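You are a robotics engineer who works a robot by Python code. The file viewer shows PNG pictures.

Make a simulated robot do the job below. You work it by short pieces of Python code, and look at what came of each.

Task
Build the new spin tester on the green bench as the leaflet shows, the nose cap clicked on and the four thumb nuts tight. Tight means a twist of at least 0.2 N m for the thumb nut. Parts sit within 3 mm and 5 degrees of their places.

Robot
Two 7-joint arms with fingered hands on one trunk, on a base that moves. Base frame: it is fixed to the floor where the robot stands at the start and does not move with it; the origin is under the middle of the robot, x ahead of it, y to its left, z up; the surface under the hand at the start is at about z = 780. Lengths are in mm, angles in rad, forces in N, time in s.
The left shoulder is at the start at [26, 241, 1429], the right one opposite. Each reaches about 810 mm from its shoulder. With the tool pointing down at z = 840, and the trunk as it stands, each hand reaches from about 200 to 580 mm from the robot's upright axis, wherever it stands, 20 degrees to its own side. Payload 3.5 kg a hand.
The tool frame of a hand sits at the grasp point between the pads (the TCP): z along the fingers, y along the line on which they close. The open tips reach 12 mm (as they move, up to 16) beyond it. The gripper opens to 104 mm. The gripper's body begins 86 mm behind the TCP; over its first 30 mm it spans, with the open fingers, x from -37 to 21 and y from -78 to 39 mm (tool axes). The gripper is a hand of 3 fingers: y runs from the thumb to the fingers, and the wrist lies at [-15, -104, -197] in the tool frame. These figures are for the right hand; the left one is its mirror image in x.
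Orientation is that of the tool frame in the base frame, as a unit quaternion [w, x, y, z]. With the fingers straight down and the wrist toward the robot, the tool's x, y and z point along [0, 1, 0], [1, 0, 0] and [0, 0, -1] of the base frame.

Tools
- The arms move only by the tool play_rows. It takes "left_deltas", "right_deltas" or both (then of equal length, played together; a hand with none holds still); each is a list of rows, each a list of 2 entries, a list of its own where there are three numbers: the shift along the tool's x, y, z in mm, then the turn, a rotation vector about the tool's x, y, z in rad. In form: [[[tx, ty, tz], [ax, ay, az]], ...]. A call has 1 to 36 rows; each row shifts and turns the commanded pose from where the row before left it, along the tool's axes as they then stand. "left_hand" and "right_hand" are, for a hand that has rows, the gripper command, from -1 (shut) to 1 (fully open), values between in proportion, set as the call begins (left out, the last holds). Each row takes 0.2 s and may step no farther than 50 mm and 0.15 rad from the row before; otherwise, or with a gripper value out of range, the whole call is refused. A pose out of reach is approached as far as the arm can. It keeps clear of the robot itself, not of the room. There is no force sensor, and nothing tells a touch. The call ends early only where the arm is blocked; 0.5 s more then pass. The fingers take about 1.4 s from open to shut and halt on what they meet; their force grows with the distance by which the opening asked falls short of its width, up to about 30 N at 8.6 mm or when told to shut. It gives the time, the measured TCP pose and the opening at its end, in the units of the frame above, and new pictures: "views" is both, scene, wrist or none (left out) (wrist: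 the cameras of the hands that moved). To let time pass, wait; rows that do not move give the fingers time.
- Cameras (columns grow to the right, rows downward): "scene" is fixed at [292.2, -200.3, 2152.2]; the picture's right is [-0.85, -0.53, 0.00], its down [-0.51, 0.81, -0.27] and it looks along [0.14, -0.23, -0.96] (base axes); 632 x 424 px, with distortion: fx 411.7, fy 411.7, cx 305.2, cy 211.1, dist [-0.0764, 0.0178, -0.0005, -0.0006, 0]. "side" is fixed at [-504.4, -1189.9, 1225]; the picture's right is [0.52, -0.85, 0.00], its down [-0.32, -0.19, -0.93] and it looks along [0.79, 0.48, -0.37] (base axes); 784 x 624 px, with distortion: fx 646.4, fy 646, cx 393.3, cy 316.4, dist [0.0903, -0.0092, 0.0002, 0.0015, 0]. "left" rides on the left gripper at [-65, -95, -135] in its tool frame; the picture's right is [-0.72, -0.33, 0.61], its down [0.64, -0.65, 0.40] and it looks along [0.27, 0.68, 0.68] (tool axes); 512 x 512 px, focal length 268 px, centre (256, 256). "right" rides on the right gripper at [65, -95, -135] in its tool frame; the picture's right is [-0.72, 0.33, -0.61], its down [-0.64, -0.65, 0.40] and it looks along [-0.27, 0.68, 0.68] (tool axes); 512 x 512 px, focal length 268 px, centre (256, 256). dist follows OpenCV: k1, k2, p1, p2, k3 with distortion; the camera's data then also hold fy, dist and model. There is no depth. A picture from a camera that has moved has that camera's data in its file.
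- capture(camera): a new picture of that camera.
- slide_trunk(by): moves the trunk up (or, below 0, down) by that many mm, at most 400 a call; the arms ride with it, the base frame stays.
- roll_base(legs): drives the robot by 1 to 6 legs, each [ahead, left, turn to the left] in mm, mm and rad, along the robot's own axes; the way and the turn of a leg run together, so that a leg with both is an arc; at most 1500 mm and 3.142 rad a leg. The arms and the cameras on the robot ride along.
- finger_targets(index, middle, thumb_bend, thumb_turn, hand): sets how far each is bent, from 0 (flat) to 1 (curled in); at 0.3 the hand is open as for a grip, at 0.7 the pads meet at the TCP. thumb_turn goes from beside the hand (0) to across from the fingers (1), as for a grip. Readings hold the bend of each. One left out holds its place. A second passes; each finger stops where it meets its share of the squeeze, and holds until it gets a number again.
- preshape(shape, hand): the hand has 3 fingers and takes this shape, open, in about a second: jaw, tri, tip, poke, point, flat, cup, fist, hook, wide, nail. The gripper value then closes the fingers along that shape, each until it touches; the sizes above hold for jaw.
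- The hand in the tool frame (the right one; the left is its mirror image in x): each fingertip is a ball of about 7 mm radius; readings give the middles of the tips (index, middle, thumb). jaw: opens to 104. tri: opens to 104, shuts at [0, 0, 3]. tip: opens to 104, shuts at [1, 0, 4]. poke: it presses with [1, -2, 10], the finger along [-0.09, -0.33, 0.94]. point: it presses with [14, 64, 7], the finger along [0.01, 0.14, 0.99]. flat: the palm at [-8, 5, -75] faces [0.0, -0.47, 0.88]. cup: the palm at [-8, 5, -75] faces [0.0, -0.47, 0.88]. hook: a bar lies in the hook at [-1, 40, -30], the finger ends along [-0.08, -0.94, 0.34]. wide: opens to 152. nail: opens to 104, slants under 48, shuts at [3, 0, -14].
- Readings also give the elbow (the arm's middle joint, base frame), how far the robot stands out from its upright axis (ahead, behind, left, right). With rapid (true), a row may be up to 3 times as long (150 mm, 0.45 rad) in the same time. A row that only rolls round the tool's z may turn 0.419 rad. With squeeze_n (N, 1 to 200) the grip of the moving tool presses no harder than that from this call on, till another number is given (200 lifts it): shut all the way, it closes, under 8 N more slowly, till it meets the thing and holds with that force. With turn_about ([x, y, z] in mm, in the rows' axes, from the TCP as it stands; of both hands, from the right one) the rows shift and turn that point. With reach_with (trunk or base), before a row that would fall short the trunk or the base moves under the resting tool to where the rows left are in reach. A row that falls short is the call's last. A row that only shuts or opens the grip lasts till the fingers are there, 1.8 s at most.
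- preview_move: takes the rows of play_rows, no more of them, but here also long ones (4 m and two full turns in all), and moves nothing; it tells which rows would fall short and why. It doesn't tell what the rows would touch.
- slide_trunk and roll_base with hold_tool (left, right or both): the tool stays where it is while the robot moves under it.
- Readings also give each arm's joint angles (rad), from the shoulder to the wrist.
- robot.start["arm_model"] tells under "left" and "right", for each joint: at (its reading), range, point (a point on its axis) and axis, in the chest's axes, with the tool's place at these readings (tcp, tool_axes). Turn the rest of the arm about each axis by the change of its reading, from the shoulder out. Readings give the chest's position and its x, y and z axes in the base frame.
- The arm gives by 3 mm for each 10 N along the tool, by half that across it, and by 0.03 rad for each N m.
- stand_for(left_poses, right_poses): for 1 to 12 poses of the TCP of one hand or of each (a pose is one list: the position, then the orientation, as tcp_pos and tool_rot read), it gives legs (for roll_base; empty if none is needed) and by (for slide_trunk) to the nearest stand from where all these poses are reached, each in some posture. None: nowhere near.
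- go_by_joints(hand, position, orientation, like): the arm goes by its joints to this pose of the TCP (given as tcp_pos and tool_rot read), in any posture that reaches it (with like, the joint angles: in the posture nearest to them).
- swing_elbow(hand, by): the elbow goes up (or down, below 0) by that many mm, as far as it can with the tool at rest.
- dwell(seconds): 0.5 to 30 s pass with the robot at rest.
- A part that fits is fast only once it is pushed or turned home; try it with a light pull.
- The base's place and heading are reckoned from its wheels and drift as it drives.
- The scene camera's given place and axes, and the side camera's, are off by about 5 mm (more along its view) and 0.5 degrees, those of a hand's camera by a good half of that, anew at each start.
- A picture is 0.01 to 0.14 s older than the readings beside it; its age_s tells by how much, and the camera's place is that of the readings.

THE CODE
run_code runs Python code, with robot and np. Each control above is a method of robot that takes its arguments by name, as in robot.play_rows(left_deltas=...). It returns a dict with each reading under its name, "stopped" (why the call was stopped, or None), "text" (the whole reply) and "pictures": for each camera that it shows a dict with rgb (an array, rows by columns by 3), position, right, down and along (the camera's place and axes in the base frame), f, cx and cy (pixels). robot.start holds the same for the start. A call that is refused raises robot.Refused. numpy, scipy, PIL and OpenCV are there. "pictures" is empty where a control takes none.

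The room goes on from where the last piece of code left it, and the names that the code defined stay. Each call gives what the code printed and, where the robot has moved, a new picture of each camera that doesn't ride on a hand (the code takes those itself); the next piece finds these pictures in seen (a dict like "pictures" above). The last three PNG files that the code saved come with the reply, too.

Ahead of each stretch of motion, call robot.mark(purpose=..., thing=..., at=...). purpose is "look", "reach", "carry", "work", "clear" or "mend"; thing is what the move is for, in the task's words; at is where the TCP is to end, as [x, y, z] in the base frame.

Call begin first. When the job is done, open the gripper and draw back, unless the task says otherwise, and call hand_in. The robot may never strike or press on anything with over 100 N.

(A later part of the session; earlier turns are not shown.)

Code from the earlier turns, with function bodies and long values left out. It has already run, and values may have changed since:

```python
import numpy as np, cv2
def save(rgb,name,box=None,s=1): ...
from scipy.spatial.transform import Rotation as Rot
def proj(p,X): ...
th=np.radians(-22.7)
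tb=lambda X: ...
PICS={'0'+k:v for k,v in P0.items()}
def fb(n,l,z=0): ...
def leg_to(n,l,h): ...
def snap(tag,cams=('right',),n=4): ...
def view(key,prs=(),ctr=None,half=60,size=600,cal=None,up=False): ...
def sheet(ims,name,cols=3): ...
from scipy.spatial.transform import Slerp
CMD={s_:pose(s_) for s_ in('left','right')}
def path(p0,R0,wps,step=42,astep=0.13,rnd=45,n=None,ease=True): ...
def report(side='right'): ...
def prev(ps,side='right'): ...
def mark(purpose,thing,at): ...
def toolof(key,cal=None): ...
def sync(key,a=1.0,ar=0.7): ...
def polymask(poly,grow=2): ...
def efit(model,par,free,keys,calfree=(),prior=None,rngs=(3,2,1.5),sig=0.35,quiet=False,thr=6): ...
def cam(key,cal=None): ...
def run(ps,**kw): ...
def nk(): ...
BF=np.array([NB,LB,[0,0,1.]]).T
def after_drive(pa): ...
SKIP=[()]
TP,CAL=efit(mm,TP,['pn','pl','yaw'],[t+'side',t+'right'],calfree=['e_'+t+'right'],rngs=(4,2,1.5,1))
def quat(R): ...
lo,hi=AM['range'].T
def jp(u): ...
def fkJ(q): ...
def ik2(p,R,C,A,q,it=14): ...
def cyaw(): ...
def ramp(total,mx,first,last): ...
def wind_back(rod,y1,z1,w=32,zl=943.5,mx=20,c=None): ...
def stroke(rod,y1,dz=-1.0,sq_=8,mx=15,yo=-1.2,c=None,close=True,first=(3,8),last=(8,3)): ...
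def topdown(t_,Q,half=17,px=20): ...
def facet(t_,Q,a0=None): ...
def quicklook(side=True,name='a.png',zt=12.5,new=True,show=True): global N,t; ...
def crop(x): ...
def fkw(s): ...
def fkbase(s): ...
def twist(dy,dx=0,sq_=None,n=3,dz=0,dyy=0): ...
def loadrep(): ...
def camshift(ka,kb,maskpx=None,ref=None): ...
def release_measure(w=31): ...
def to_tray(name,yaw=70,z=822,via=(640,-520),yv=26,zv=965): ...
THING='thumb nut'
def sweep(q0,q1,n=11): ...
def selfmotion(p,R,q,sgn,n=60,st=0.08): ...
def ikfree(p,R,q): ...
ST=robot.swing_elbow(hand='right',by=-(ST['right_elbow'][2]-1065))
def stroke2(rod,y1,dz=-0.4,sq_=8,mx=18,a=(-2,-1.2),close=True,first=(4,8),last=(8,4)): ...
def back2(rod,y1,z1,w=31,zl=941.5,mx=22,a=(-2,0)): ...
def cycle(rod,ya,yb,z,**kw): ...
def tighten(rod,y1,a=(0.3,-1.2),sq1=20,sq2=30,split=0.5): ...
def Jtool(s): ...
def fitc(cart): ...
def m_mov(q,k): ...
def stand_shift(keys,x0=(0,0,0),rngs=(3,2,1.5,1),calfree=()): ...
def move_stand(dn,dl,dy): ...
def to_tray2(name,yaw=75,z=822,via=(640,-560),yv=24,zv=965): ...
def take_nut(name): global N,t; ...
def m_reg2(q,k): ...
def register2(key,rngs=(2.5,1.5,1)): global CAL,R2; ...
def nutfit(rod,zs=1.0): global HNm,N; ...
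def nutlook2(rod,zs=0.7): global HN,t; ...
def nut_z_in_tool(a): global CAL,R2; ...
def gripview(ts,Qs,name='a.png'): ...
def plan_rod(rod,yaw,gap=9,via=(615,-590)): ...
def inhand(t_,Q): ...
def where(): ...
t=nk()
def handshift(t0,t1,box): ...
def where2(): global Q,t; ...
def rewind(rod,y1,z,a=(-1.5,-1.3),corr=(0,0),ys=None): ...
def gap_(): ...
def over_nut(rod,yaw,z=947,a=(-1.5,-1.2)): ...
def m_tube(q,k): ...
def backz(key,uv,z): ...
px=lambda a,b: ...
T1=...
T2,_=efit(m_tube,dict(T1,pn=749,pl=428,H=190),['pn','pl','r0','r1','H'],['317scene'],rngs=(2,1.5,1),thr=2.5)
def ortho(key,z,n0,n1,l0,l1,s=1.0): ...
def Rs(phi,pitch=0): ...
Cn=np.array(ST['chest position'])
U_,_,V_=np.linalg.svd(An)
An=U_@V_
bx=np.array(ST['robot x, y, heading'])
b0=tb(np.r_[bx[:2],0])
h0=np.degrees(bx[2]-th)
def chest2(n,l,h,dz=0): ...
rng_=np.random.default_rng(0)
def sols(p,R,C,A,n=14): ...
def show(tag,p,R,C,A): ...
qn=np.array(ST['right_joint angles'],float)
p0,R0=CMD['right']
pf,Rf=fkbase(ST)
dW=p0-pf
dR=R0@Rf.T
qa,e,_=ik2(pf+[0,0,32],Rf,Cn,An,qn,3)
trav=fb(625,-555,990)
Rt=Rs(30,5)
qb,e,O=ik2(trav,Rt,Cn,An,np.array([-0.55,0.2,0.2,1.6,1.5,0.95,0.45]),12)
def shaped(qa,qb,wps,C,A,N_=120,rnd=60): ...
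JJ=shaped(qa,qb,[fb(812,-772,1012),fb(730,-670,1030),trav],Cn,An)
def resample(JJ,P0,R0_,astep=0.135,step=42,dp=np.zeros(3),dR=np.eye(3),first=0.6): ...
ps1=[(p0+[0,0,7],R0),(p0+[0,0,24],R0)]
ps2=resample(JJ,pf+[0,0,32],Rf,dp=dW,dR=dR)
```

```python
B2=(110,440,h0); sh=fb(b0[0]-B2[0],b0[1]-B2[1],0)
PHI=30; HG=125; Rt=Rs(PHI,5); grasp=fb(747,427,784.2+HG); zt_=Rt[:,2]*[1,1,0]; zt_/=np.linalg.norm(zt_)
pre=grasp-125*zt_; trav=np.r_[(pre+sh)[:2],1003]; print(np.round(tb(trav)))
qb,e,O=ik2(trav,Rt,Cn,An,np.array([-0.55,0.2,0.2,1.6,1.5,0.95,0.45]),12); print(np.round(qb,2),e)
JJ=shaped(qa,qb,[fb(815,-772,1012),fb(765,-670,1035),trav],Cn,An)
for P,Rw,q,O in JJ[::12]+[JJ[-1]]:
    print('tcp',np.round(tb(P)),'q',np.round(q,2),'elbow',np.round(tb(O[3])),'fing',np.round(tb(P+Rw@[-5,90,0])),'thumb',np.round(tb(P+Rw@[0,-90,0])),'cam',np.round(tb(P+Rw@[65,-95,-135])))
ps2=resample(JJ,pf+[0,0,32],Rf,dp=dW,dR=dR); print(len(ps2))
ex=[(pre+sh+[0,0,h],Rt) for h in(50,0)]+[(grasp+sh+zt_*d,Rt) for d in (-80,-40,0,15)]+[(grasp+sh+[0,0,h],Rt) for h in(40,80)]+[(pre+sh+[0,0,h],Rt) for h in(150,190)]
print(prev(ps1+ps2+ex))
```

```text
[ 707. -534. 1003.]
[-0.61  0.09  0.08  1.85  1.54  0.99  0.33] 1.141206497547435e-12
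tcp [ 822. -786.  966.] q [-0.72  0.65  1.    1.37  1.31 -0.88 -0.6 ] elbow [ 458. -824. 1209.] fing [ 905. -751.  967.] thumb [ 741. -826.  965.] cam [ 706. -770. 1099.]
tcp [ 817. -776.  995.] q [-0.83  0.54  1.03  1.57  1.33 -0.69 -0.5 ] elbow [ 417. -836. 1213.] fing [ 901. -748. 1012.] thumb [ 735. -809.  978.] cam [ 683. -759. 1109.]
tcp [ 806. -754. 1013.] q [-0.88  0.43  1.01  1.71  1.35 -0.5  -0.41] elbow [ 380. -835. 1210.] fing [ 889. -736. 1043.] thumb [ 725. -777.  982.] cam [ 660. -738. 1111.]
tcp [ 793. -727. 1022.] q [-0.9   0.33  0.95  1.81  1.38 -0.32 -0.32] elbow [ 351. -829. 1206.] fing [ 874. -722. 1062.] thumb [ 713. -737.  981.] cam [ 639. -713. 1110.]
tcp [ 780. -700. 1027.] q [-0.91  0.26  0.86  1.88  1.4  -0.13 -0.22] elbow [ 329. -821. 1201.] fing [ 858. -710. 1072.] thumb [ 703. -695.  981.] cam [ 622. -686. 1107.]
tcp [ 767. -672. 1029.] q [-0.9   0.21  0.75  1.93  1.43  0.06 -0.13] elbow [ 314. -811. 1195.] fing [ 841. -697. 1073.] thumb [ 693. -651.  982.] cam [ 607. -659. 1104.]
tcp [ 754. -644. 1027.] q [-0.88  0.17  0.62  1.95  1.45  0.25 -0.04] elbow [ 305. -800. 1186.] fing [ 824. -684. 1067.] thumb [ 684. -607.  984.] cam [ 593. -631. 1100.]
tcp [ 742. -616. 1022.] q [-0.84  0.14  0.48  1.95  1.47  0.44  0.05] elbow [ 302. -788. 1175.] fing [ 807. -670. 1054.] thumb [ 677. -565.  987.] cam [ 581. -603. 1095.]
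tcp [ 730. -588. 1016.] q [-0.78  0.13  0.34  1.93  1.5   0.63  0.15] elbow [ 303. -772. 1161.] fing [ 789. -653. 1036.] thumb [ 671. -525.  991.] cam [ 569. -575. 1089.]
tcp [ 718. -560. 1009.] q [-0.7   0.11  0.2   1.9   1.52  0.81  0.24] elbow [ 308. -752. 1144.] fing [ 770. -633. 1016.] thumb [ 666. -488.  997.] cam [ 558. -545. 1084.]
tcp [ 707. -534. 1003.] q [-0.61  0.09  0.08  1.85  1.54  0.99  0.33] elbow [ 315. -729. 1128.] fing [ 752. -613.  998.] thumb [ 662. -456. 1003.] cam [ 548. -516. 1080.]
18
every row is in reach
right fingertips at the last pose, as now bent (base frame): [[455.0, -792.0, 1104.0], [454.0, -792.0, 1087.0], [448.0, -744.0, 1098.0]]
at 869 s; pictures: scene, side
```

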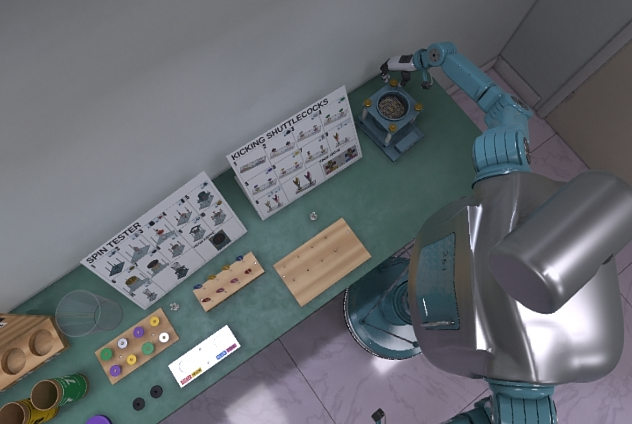

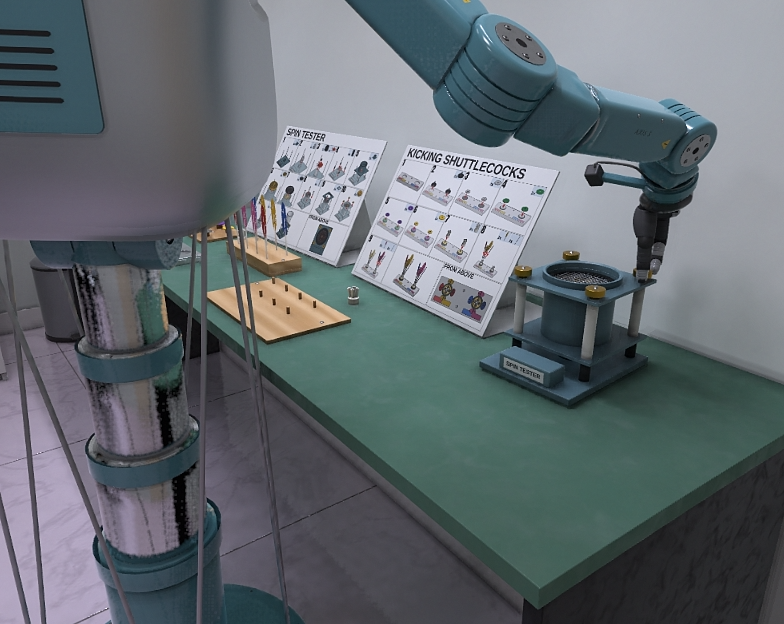

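```python
mark('clear',THING,ps1[-1][0]); run(ps1,quiet=True)
THING='clear tube'; SKIP[0]=()
mark('reach',THING,ps2[-1][0]); run(ps2,grip=1,squeeze_n=8); print(ST['right_fingertips'],ST['right_bend'],ST['right_elbow'])
t=nk(); snap(t,('right','side','scene'),6)
sheet([view(t+'right',(),ctr=(256,256),half=256,size=900),view(t+'scene',(),ctr=fb(660,-540,1003),half=60,size=900)],'a.png',2)
```

```text
Traceback (most recent call last):
  File "code428", line 3, in <module>
    mark('reach',THING,ps2[-1][0]); run(ps2,grip=1,squeeze_n=8); print(ST['right_fingertips'],ST['right_bend'],ST['right_elbow'])
                                    ~~~^^^^^^^^^^^^^^^^^^^^^^^^
  File "code69", line 11, in run
    if 'every row' not in t: raise RuntimeError(t)
                             ^^^^^^^^^^^^^^^^^^^^^
RuntimeError: right hand would fall short: row 18 (row 18: joint 2, 3 at its end (1 is at the shoulder); short by 5.0 mm and 0.035 rad; another posture of the arm reaches the last pose; with reach_with the robot looks for a place from which the rows are in reach)
at 870 s; pictures: scene, side
```

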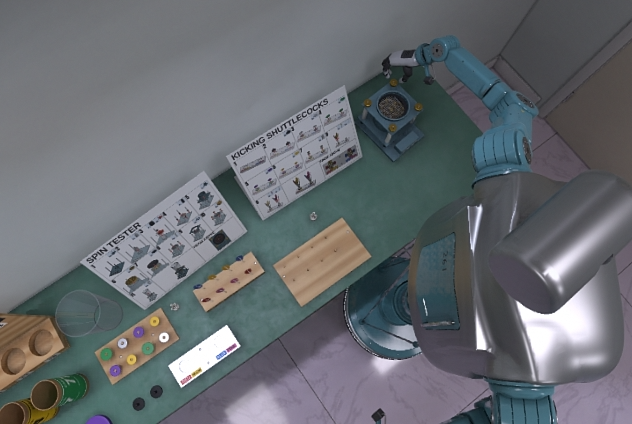

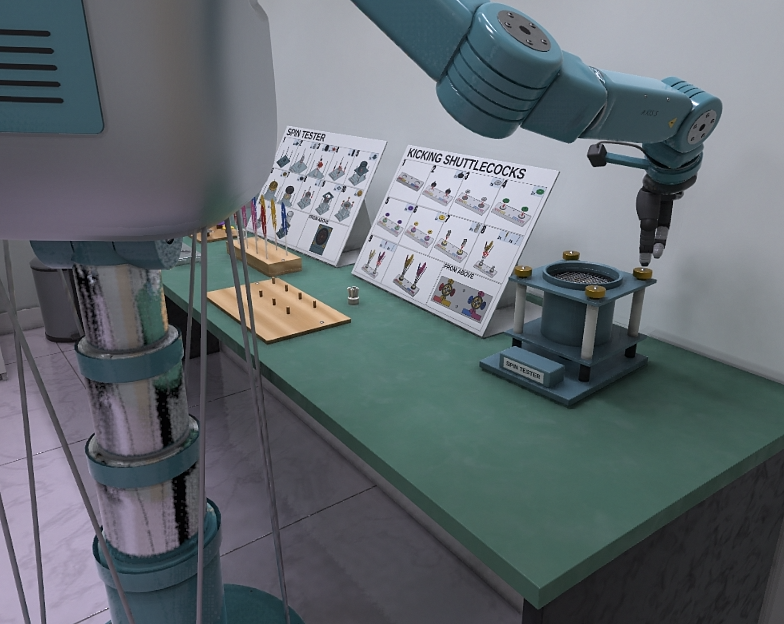

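```python
print(ST['right_joint angles'])
for i in (24,30,36):
    qm=JJ[i][2]; print('from',np.round(tb(JJ[i][0])),np.round(qm,2))
    for u in np.linspace(0,1,7):
        T,B,J,O=fkJ(qm+(qb-qm)*u); P=Cn+An@T; Rw=An@B
        print('   ',round(u,2),'tcp',np.round(tb(P)),'fing',np.round(tb(P+Rw@[-5,90,0])),'thumb',np.round(tb(P+Rw@[0,-90,0])))
```

```text
[-0.686, 0.653, 0.981, 1.33, 1.306, -0.888, -0.627]
from [ 806. -754. 1013.] [-0.88  0.43  1.01  1.71  1.35 -0.5  -0.41]
    0.0 tcp [ 806. -754. 1013.] fing [ 889. -736. 1043.] thumb [ 725. -777.  982.]
    0.17 tcp [ 805. -704.  997.] fing [ 886. -703. 1035.] thumb [ 724. -710.  957.]
    0.33 tcp [ 797. -658.  989.] fing [ 875. -676. 1030.] thumb [ 719. -644.  946.]
    0.5 tcp [ 784. -617.  988.] fing [ 857. -655. 1025.] thumb [ 711. -582.  948.]
    0.67 tcp [ 765. -582.  991.] fing [ 830. -638. 1019.] thumb [ 699. -530.  960.]
    0.83 tcp [ 739. -555.  997.] fing [ 795. -625. 1010.] thumb [ 683. -487.  980.]
    1.0 tcp [ 707. -534. 1003.] fing [ 752. -613.  998.] thumb [ 662. -456. 1003.]
from [ 800. -741. 1018.] [-0.89  0.38  0.98  1.77  1.37 -0.41 -0.36]
    0.0 tcp [ 800. -741. 1018.] fing [ 882. -729. 1054.] thumb [ 719. -757.  982.]
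    0.17 tcp [ 798. -695. 1004.] fing [ 878. -700. 1045.] thumb [ 719. -694.  961.]
    0.33 tcp [ 791. -652.  997.] fing [ 867. -676. 1038.] thumb [ 715. -632.  953.]
    0.5 tcp [ 778. -614.  995.] fing [ 849. -657. 1031.] thumb [ 707. -576.  955.]
    0.67 tcp [ 760. -582.  996.] fing [ 824. -641. 1022.] thumb [ 697. -527.  966.]
    0.83 tcp [ 737. -556.  999.] fing [ 792. -626. 1011.] thumb [ 682. -487.  983.]
    1.0 tcp [ 707. -534. 1003.] fing [ 752. -613.  998.] thumb [ 662. -456. 1003.]
from [ 793. -727. 1022.] [-0.9   0.33  0.95  1.81  1.38 -0.32 -0.32]
    0.0 tcp [ 793. -727. 1022.] fing [ 874. -722. 1062.] thumb [ 713. -737.  981.]
    0.17 tcp [ 791. -685. 1010.] fing [ 869. -697. 1053.] thumb [ 713. -678.  965.]
    0.33 tcp [ 784. -646. 1003.] fing [ 859. -676. 1045.] thumb [ 710. -621.  959.]
    0.5 tcp [ 773. -612. 1001.] fing [ 842. -658. 1035.] thumb [ 704. -569.  962.]
    0.67 tcp [ 756. -582. 1000.] fing [ 818. -642. 1025.] thumb [ 694. -524.  972.]
    0.83 tcp [ 734. -556. 1001.] fing [ 788. -628. 1012.] thumb [ 680. -486.  986.]
    1.0 tcp [ 707. -534. 1003.] fing [ 752. -613.  998.] thumb [ 662. -456. 1003.]
at 870 s; pictures: none, as the robot has not moved
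```

```python
JA=[(a[0]+[0,0,15*i/36],a[1]) for i,a in enumerate(JJ[:37])]
ps2=resample(JA,pf+[0,0,32],Rf,dp=dW,dR=dR,first=1.0)
mark('reach',THING,trav); run(ps2)
qm=np.array(ST['right_joint angles']); Cn2=np.array(ST['chest position'])
zs=[(Cn2+An@fkJ(qm+(qb-qm)*u)[0])[2] for u in np.linspace(0,1,21)]; print('lowest on the joint path',min(zs))
if min(zs)>995:
    ST=robot.go_by_joints(hand='right',position=[float(v) for v in trav],orientation=[float(v) for v in quat(Rt)],like=[float(v) for v in qb])
    CMD['right']=(trav.copy(),Rt.copy()); report(); print(ST['right_elbow'])
```

```text
right t=871.2 at [ 791.11 -727.46 1038.3 ] yaw 7.3 meas-cmd [-1.44 -2.93 -1.77] rot [ -2.4    2.67 -11.03] w=30.8 q=[-0.67, 0.197, 1.145, 1.862, 1.264, -0.634, -0.403] chest z 1386.7 stopped=None
lowest on the joint path 1003.2999999999997
right t=873.7 at [ 707.77 -533.93 1002.9 ] yaw -60.1 meas-cmd [ 0.52  0.43 -0.1 ] rot [-2.94  2.39 -1.28] w=30.9 q=[-0.613, 0.157, 0.023, 1.85, 1.593, 1.058, 0.321] chest z 1386.2 stopped=None
[19.4, -810.6, 1132.6]
at 874 s; pictures: scene, side
```

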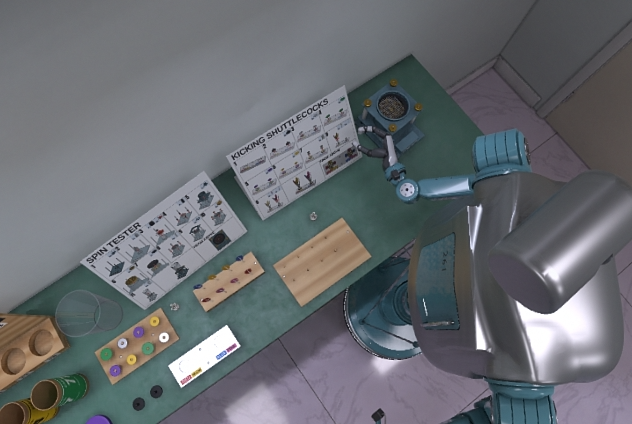

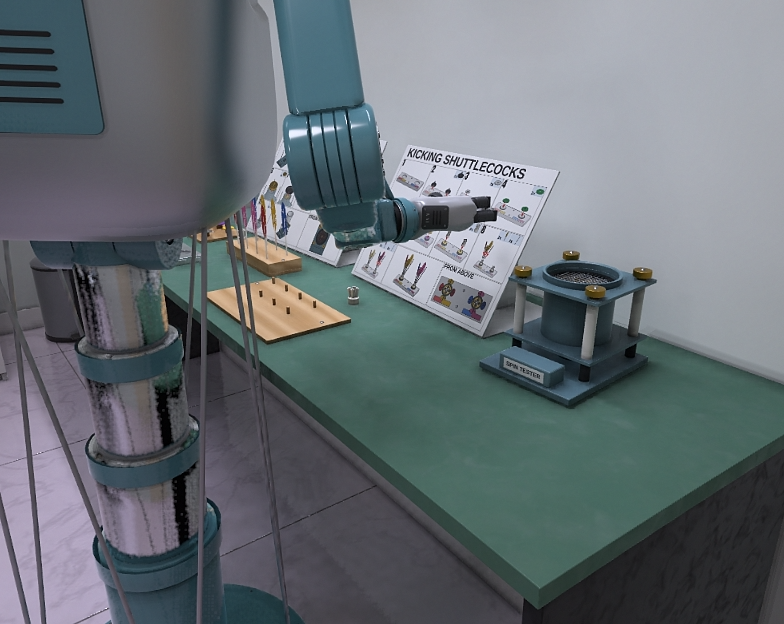

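```python
t=nk(); snap(t,('right','side','scene'),8); T_FREE=t
ex=[(pre+sh+[0,0,h],Rt) for h in(60,30,0)]+[(grasp+sh+zt_*d,Rt) for d in (-90,-60,-30,0,15)]+[(grasp+sh+[0,0,h],Rt) for h in(40,80)]+[(pre+sh+[0,0,h],Rt) for h in(150,190)]
print(prev(ex))
for B3 in ((110,-560),(110,-640),(140,-560)):
    s3=fb(b0[0]-B3[0],b0[1]-B3[1],0)
    for ph in (30,15):
        print(B3,ph,prev(ex+[(fb(755,-727,z)+s3,Rs(ph,5)) for z in (1100,1070,1040)]+[(fb(755,-727,1046)+s3-130*Rs(ph,0)[:,2],Rs(ph,5))]).split('\n')[0][:200])
sheet([view(t+'right',(),ctr=(256,256),half=256,size=900),view(t+'scene',(),ctr=fb(755,-727,900),half=45,size=900)],'a.png',2)
```

```text
every row is in reach
right fingertips at the last pose, as now bent (base frame): [[454.0, -788.0, 1105.0], [452.0, -788.0, 1088.0], [446.0, -742.0, 1099.0]]
(110, -560) 30 every row is in reach
(110, -560) 15 every row is in reach
(110, -640) 30 every row is in reach
(110, -640) 15 every row is in reach
(140, -560) 30 every row is in reach
(140, -560) 15 every row is in reach
at 874 s; pictures: scene, side, a.png
```

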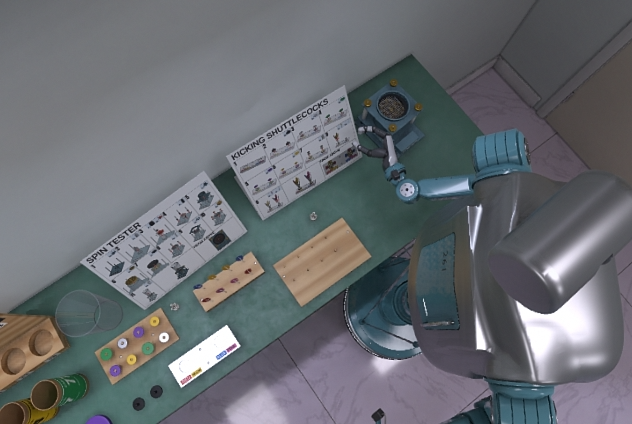

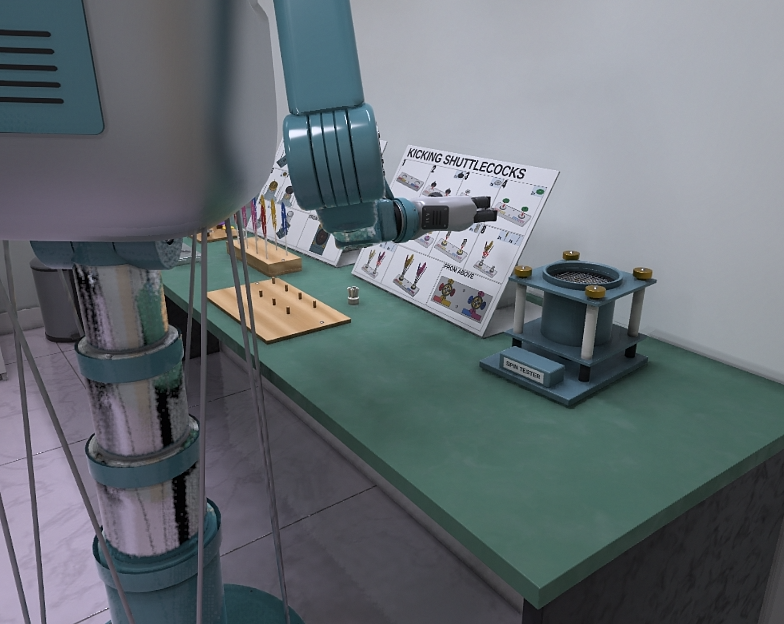

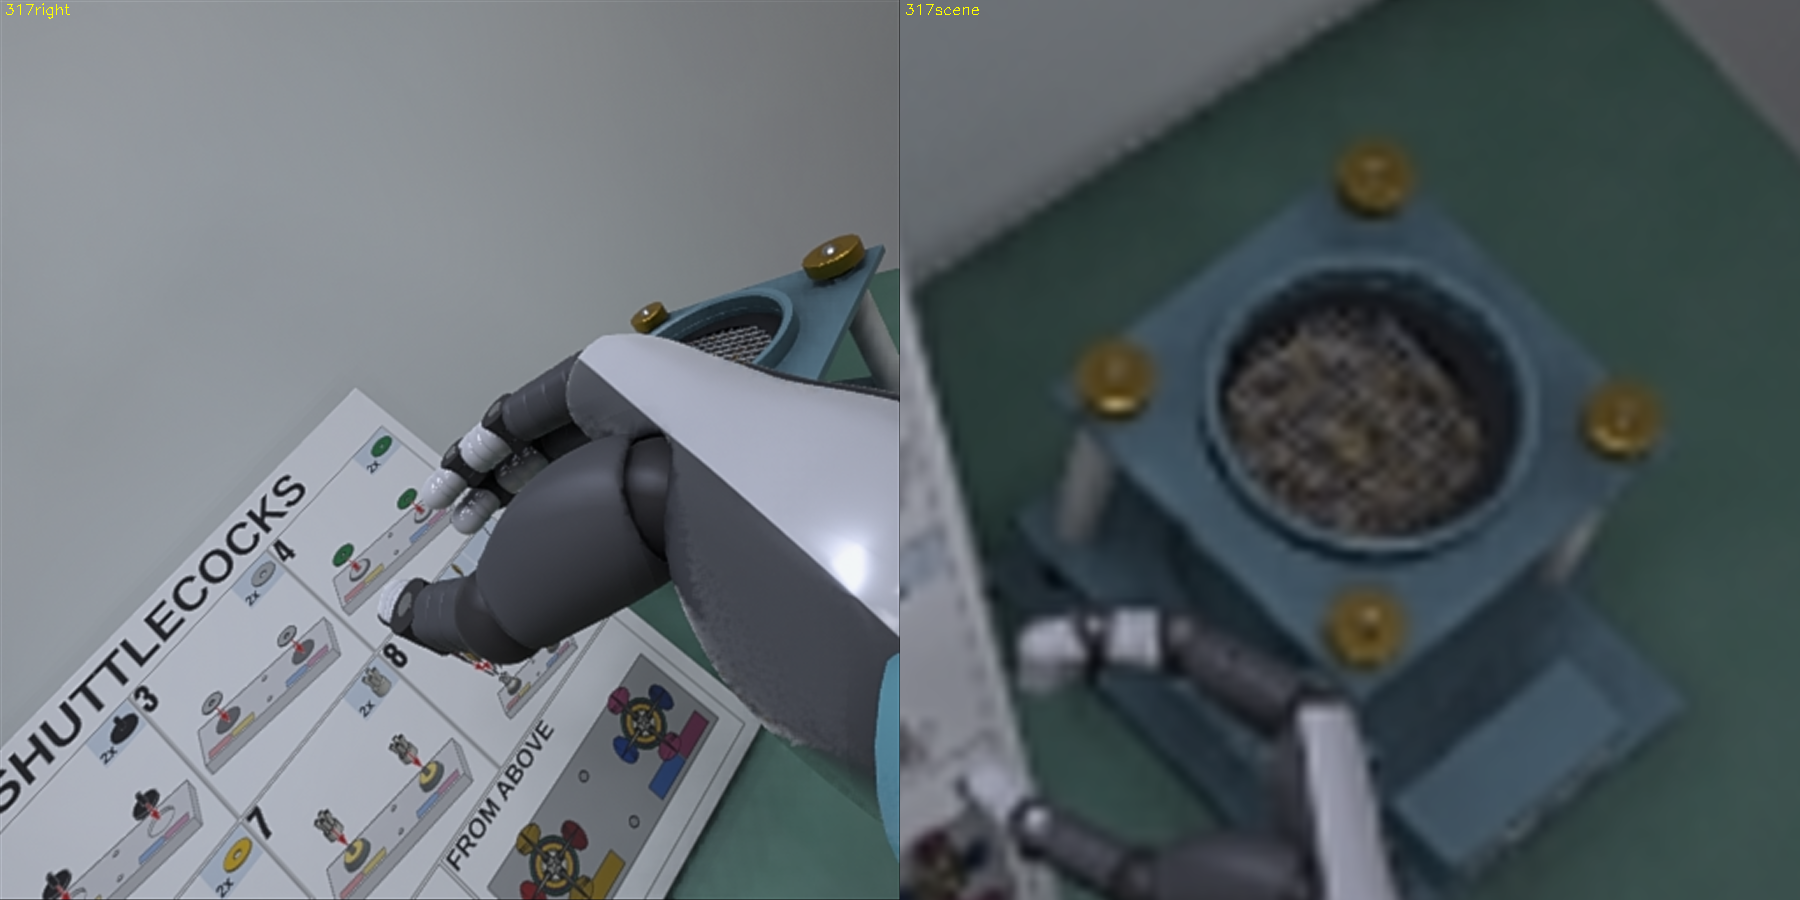

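```python
BASE1=np.array(ST['robot x, y, heading']); leg=leg_to(110,440,h0); print(leg)
mark('reach',THING,np.r_[pre[:2],1003]); ST=robot.roll_base(legs=[leg]); print(ST['stopped'],ST['robot x, y, heading']); after_drive(None)
t=nk(); snap(t,('right','side','scene'),6)
sheet([view(t+'right',m_tube(T1,t+'right'),ctr=(256,256),half=256,size=900),view(t+'scene',(),ctr=fb(660,400,950),half=70,size=900)],'a.png',2)
```

```text
[661.6337752265168, 612.2744859530412, 0.0]
None [253.2, 351.4, 0.519]
right t=878.7 at [ 623.11  358.53 1003.1 ] yaw -59.1 meas-cmd [-4.69  4.2   0.1 ] rot [-4.21  0.22  0.86] w=30.9 q=[-0.614, 0.157, 0.024, 1.85, 1.592, 1.056, 0.319] chest z 1386.8 stopped=None
at 879 s; pictures: scene, side, a.png
```

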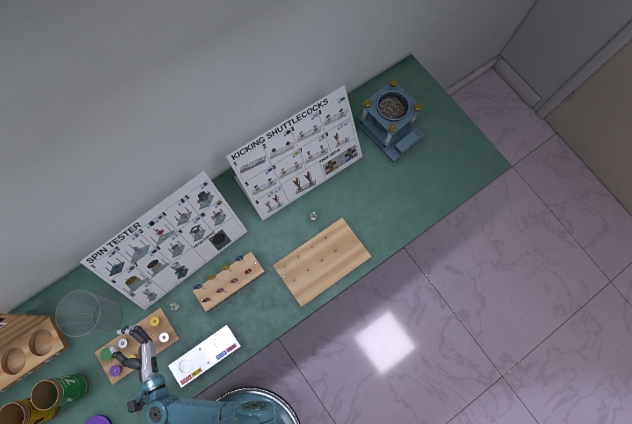

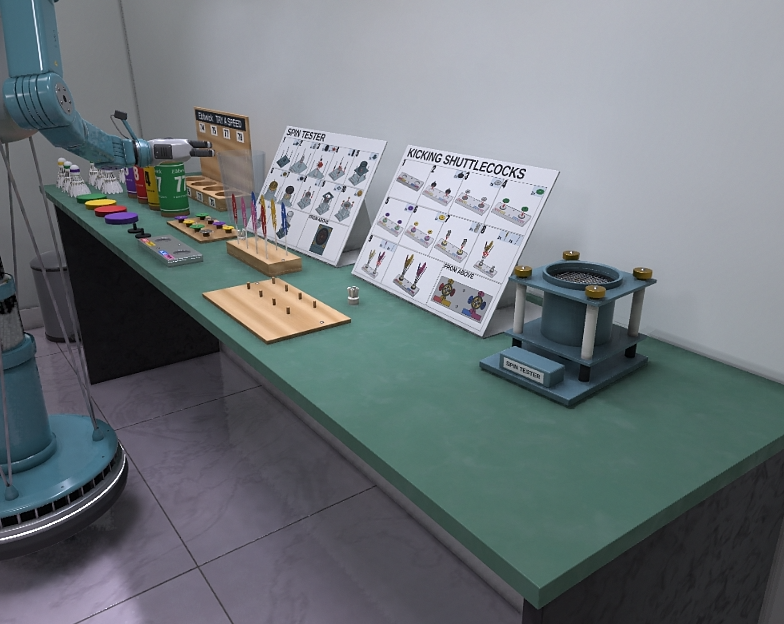

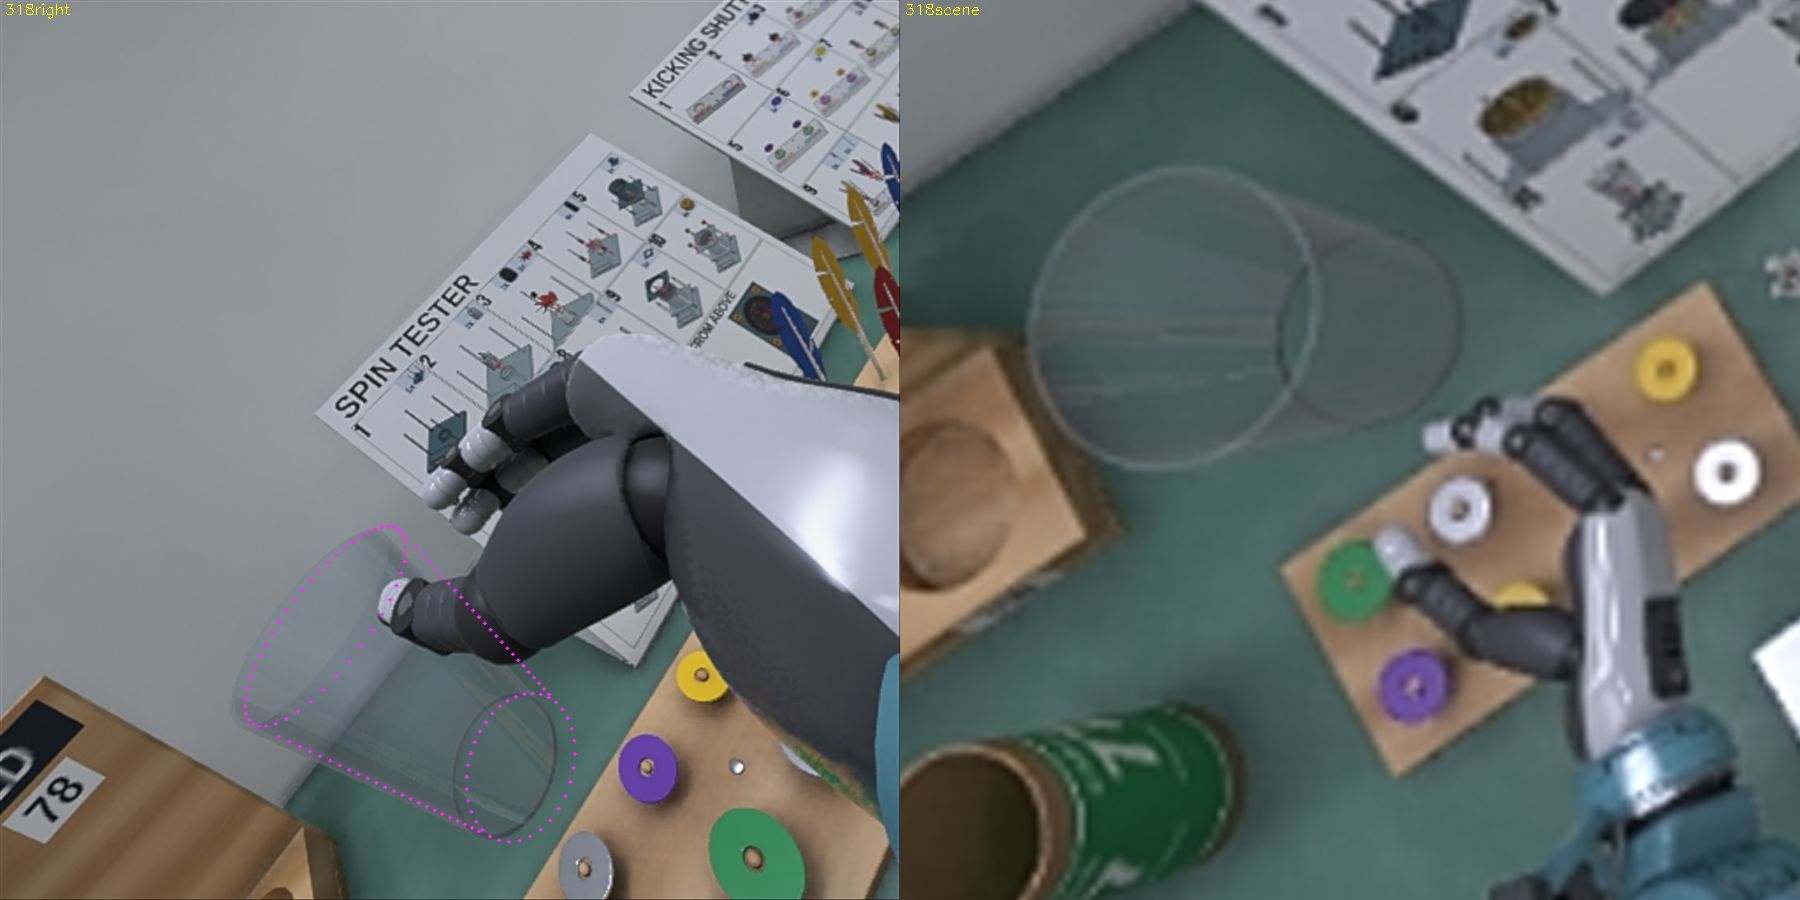

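```python
k=t+'right'
PICS[k]['mask']=polymask([(235,280),(280,225),(335,185),(512,215),(512,460),(400,400),(370,330),(290,385),(225,368),(208,340),(225,322),(265,322)])
CAL['e_'+k]=np.zeros(6)
T3,_=efit(m_tube,dict(T1,pn=752,pl=432,r0=49.5,r1=66,H=189),['pn','pl'],[k],rngs=(6,4,2),thr=2)
T3,_=efit(m_tube,T3,['pn','pl','r0','r1','H'],[k],rngs=(2,1.5,1),thr=2)
save(view(k,m_tube(T3,k),size=1200),'a.png')
save(view(k,(),ctr=fb(T3['pn'],T3['pl'],784),half=50,size=1000),'b.png')
```

```text
pn=754.49(0.20)  pl=431.07(0.12)
    318right 121/132 med 0.49;
pn=753.78(0.23)  pl=430.97(0.11)  r0=48.89(0.13)  r1=66.17(0.15)  H=190.18(0.16)
    318right 114/132 med 0.16;
at 879 s; pictures: a.png, b.png
```

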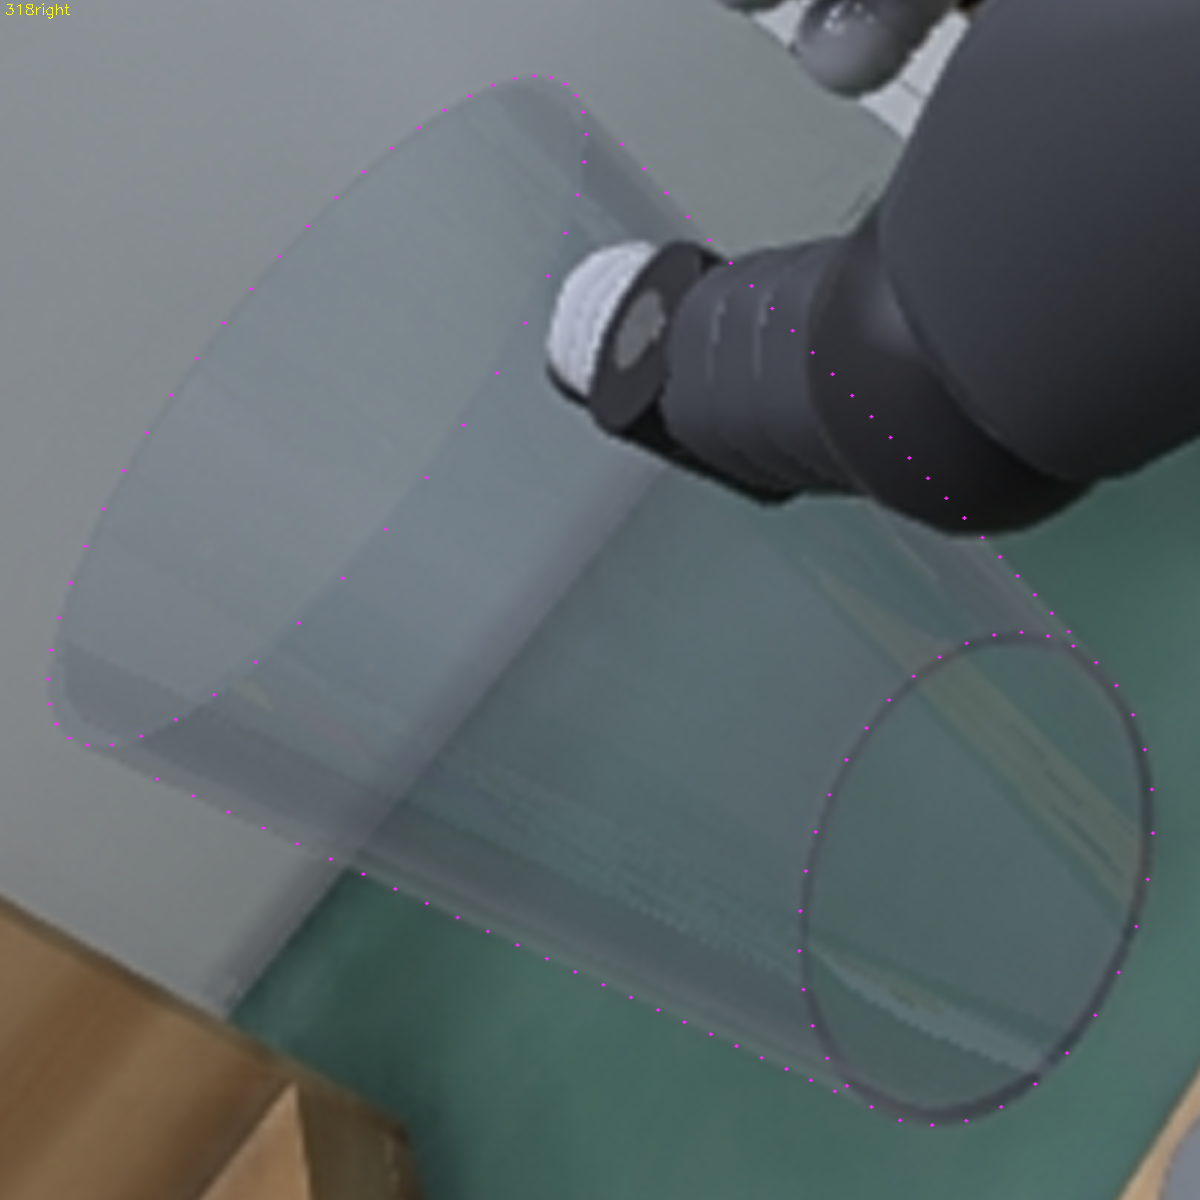

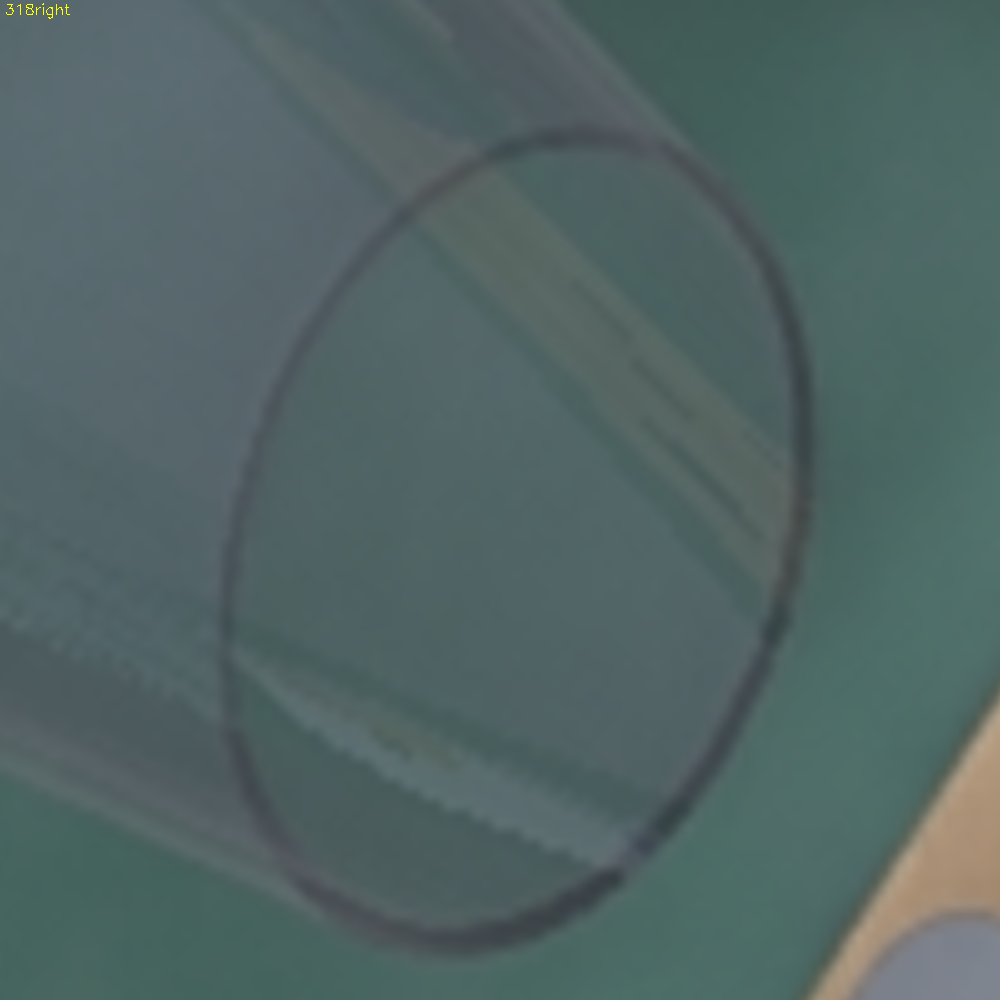

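```python
TU=dict(T3); T,R=toolof(k); print(np.round(tb(T),1),np.round(tb(CMD['right'][0]),1))
sync(k,1,1); p0,R0=CMD['right']
PHI=28; Rt=Rs(PHI,4); zt_=Rs(PHI,0)[:,2]; grasp=fb(TU['pn'],TU['pl'],784.2+HG)
tgt=grasp-62*zt_
ps=path(p0,R0,[(grasp-135*zt_+[0,0,25],Rt),(grasp-105*zt_,Rt),(tgt,Rt)],step=24,rnd=35)
for p,R in ps: print(np.round(tb(p)),end=' ')
mark('reach',THING,tgt); run(ps,grip=1,squeeze_n=8); print(ST['right_fingertips'],ST['right_bend'])
t=nk(); snap(t,('right','side','scene'),6); k=t+'right'; CAL['e_'+k]=np.zeros(6)
sheet([view(k,m_tube(TU,k),ctr=(256,256),half=256,size=900),view(t+'scene',(),ctr=fb(700,410,909),half=55,size=900)],'a.png',2)
```

```text
[ 614.3  361.3 1006.7] [ 627.8  354.3 1003. ]
[617. 362. 997.] [622. 364. 977.] [628. 366. 958.] [636. 369. 939.] [646. 374. 923.] [662. 382. 913.] [679. 391. 909.] [693. 399. 909.] [699. 402. 909.] right t=880.8 at [708.25 400.65 903.6 ] yaw -62.0 meas-cmd [ 9.21 -1.21 -5.6 ] rot [-0.77 -0.79 -0.4 ] w=151.5 q=[-0.133, 0.225, -0.077, 1.1, 1.536, 1.108, 0.648] chest z 1386.6 stopped=None
[[5.4, 81.8, -13.6], [-10.6, 82.7, -13.2], [-0.5, -84.8, -14.6]] [0.14, 0.16, 0.0, 1.0]
at 881 s; pictures: scene, side, a.png
```

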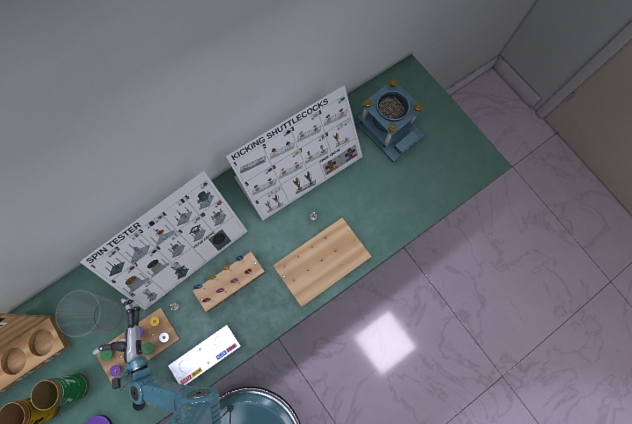

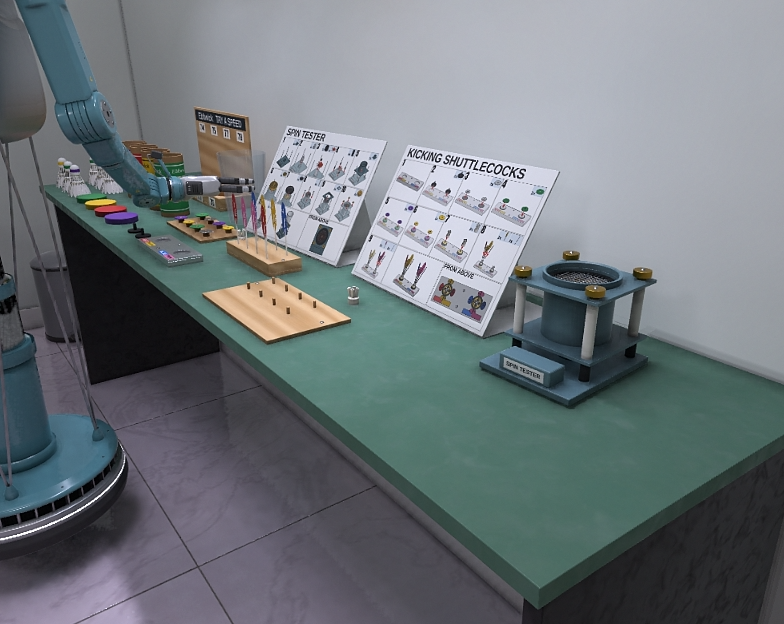

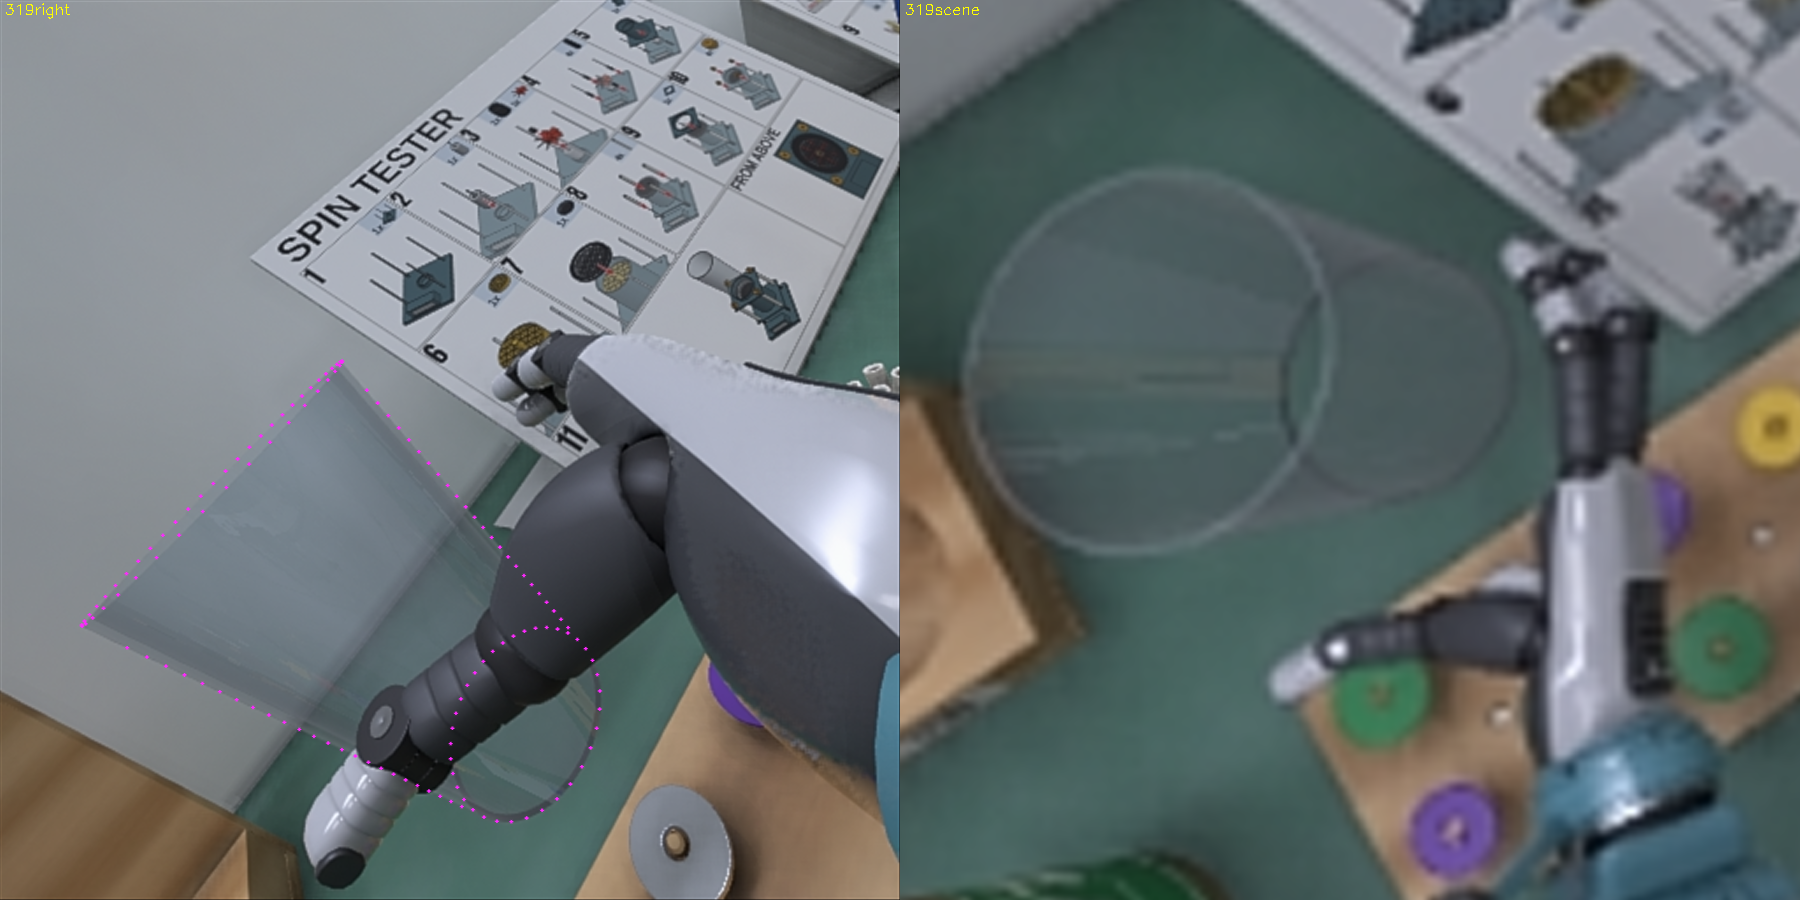

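```python
MTU=polymask([(545,400),(600,380),(640,370),(690,378),(830,430),(1024,455),(1024,1024),(900,900),(770,690),(690,760),(560,850),(490,900),(410,1010),(360,1020),(338,950),(390,860),(400,790),(460,770),(545,700),(565,610),(600,560),(650,520),(560,480)])
PICS[k]['mask']=MTU
TU2,_=efit(m_tube,TU,['pn','pl','pz'],[k],rngs=(3,2,1),thr=2)
T,R=toolof(k); c=R.T@(fb(TU2['pn'],TU2['pl'],T[2])-T); print('axis in tool',c,'tcp',tb(T),'height over foot',T[2]-TU2['pz'])
# top view in tool axes, from the scene camera
p=cam(t+'scene'); off=fb(T2['pn']-TU2['pn'],T2['pl']-TU2['pl'],784.2-TU2['pz']); s=5
Y,Z=np.meshgrid(np.arange(-120,120,1/s),np.arange(140,-140,-1/s)); Xw=T+off+Y.reshape(-1,1)*R[:,1]+Z.reshape(-1,1)*R[:,2]+8*R[:,0]
U=proj(p,Xw).astype(np.float32).reshape(*Y.shape,2); im=cv2.remap(p['rgb'],U[...,0],U[...,1],cv2.INTER_CUBIC)
P2=lambda y,z:(int((y+120)*s),int((140-z)*s))
for v in range(-120,121,20): cv2.line(im,P2(v,-140),P2(v,140),(255,255,0) if v==0 else (120,120,0),1); cv2.line(im,P2(-120,v),P2(120,v),(255,255,0) if v==0 else (120,120,0),1); cv2.putText(im,str(v),P2(v,134),0,0.5,(255,255,0),1); cv2.putText(im,str(v),P2(-119,v),0,0.5,(255,255,0),1)
for f in ST['right_fingertips']: cv2.circle(im,P2(f[1],f[2]),7*s,(255,0,0),1)
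cv2.circle(im,P2(c[1],c[2]),int(60.5*s),(255,0,255),1); cv2.circle(im,P2(4,-6),int(60.5*s),(0,255,0),1)
save(im,'a.png'); save(view(k,m_tube(TU2,k),size=900),'b.png')
```

```text
pn=753.80(0.16)  pl=431.04(0.08)  pz=783.86(0.07)
    319right 90/132 med 0.21;
axis in tool [ 4.56  0.83 61.56] tcp [699.03 402.57 908.19] height over foot 124.33672784479131
at 881 s; pictures: a.png, b.png
```

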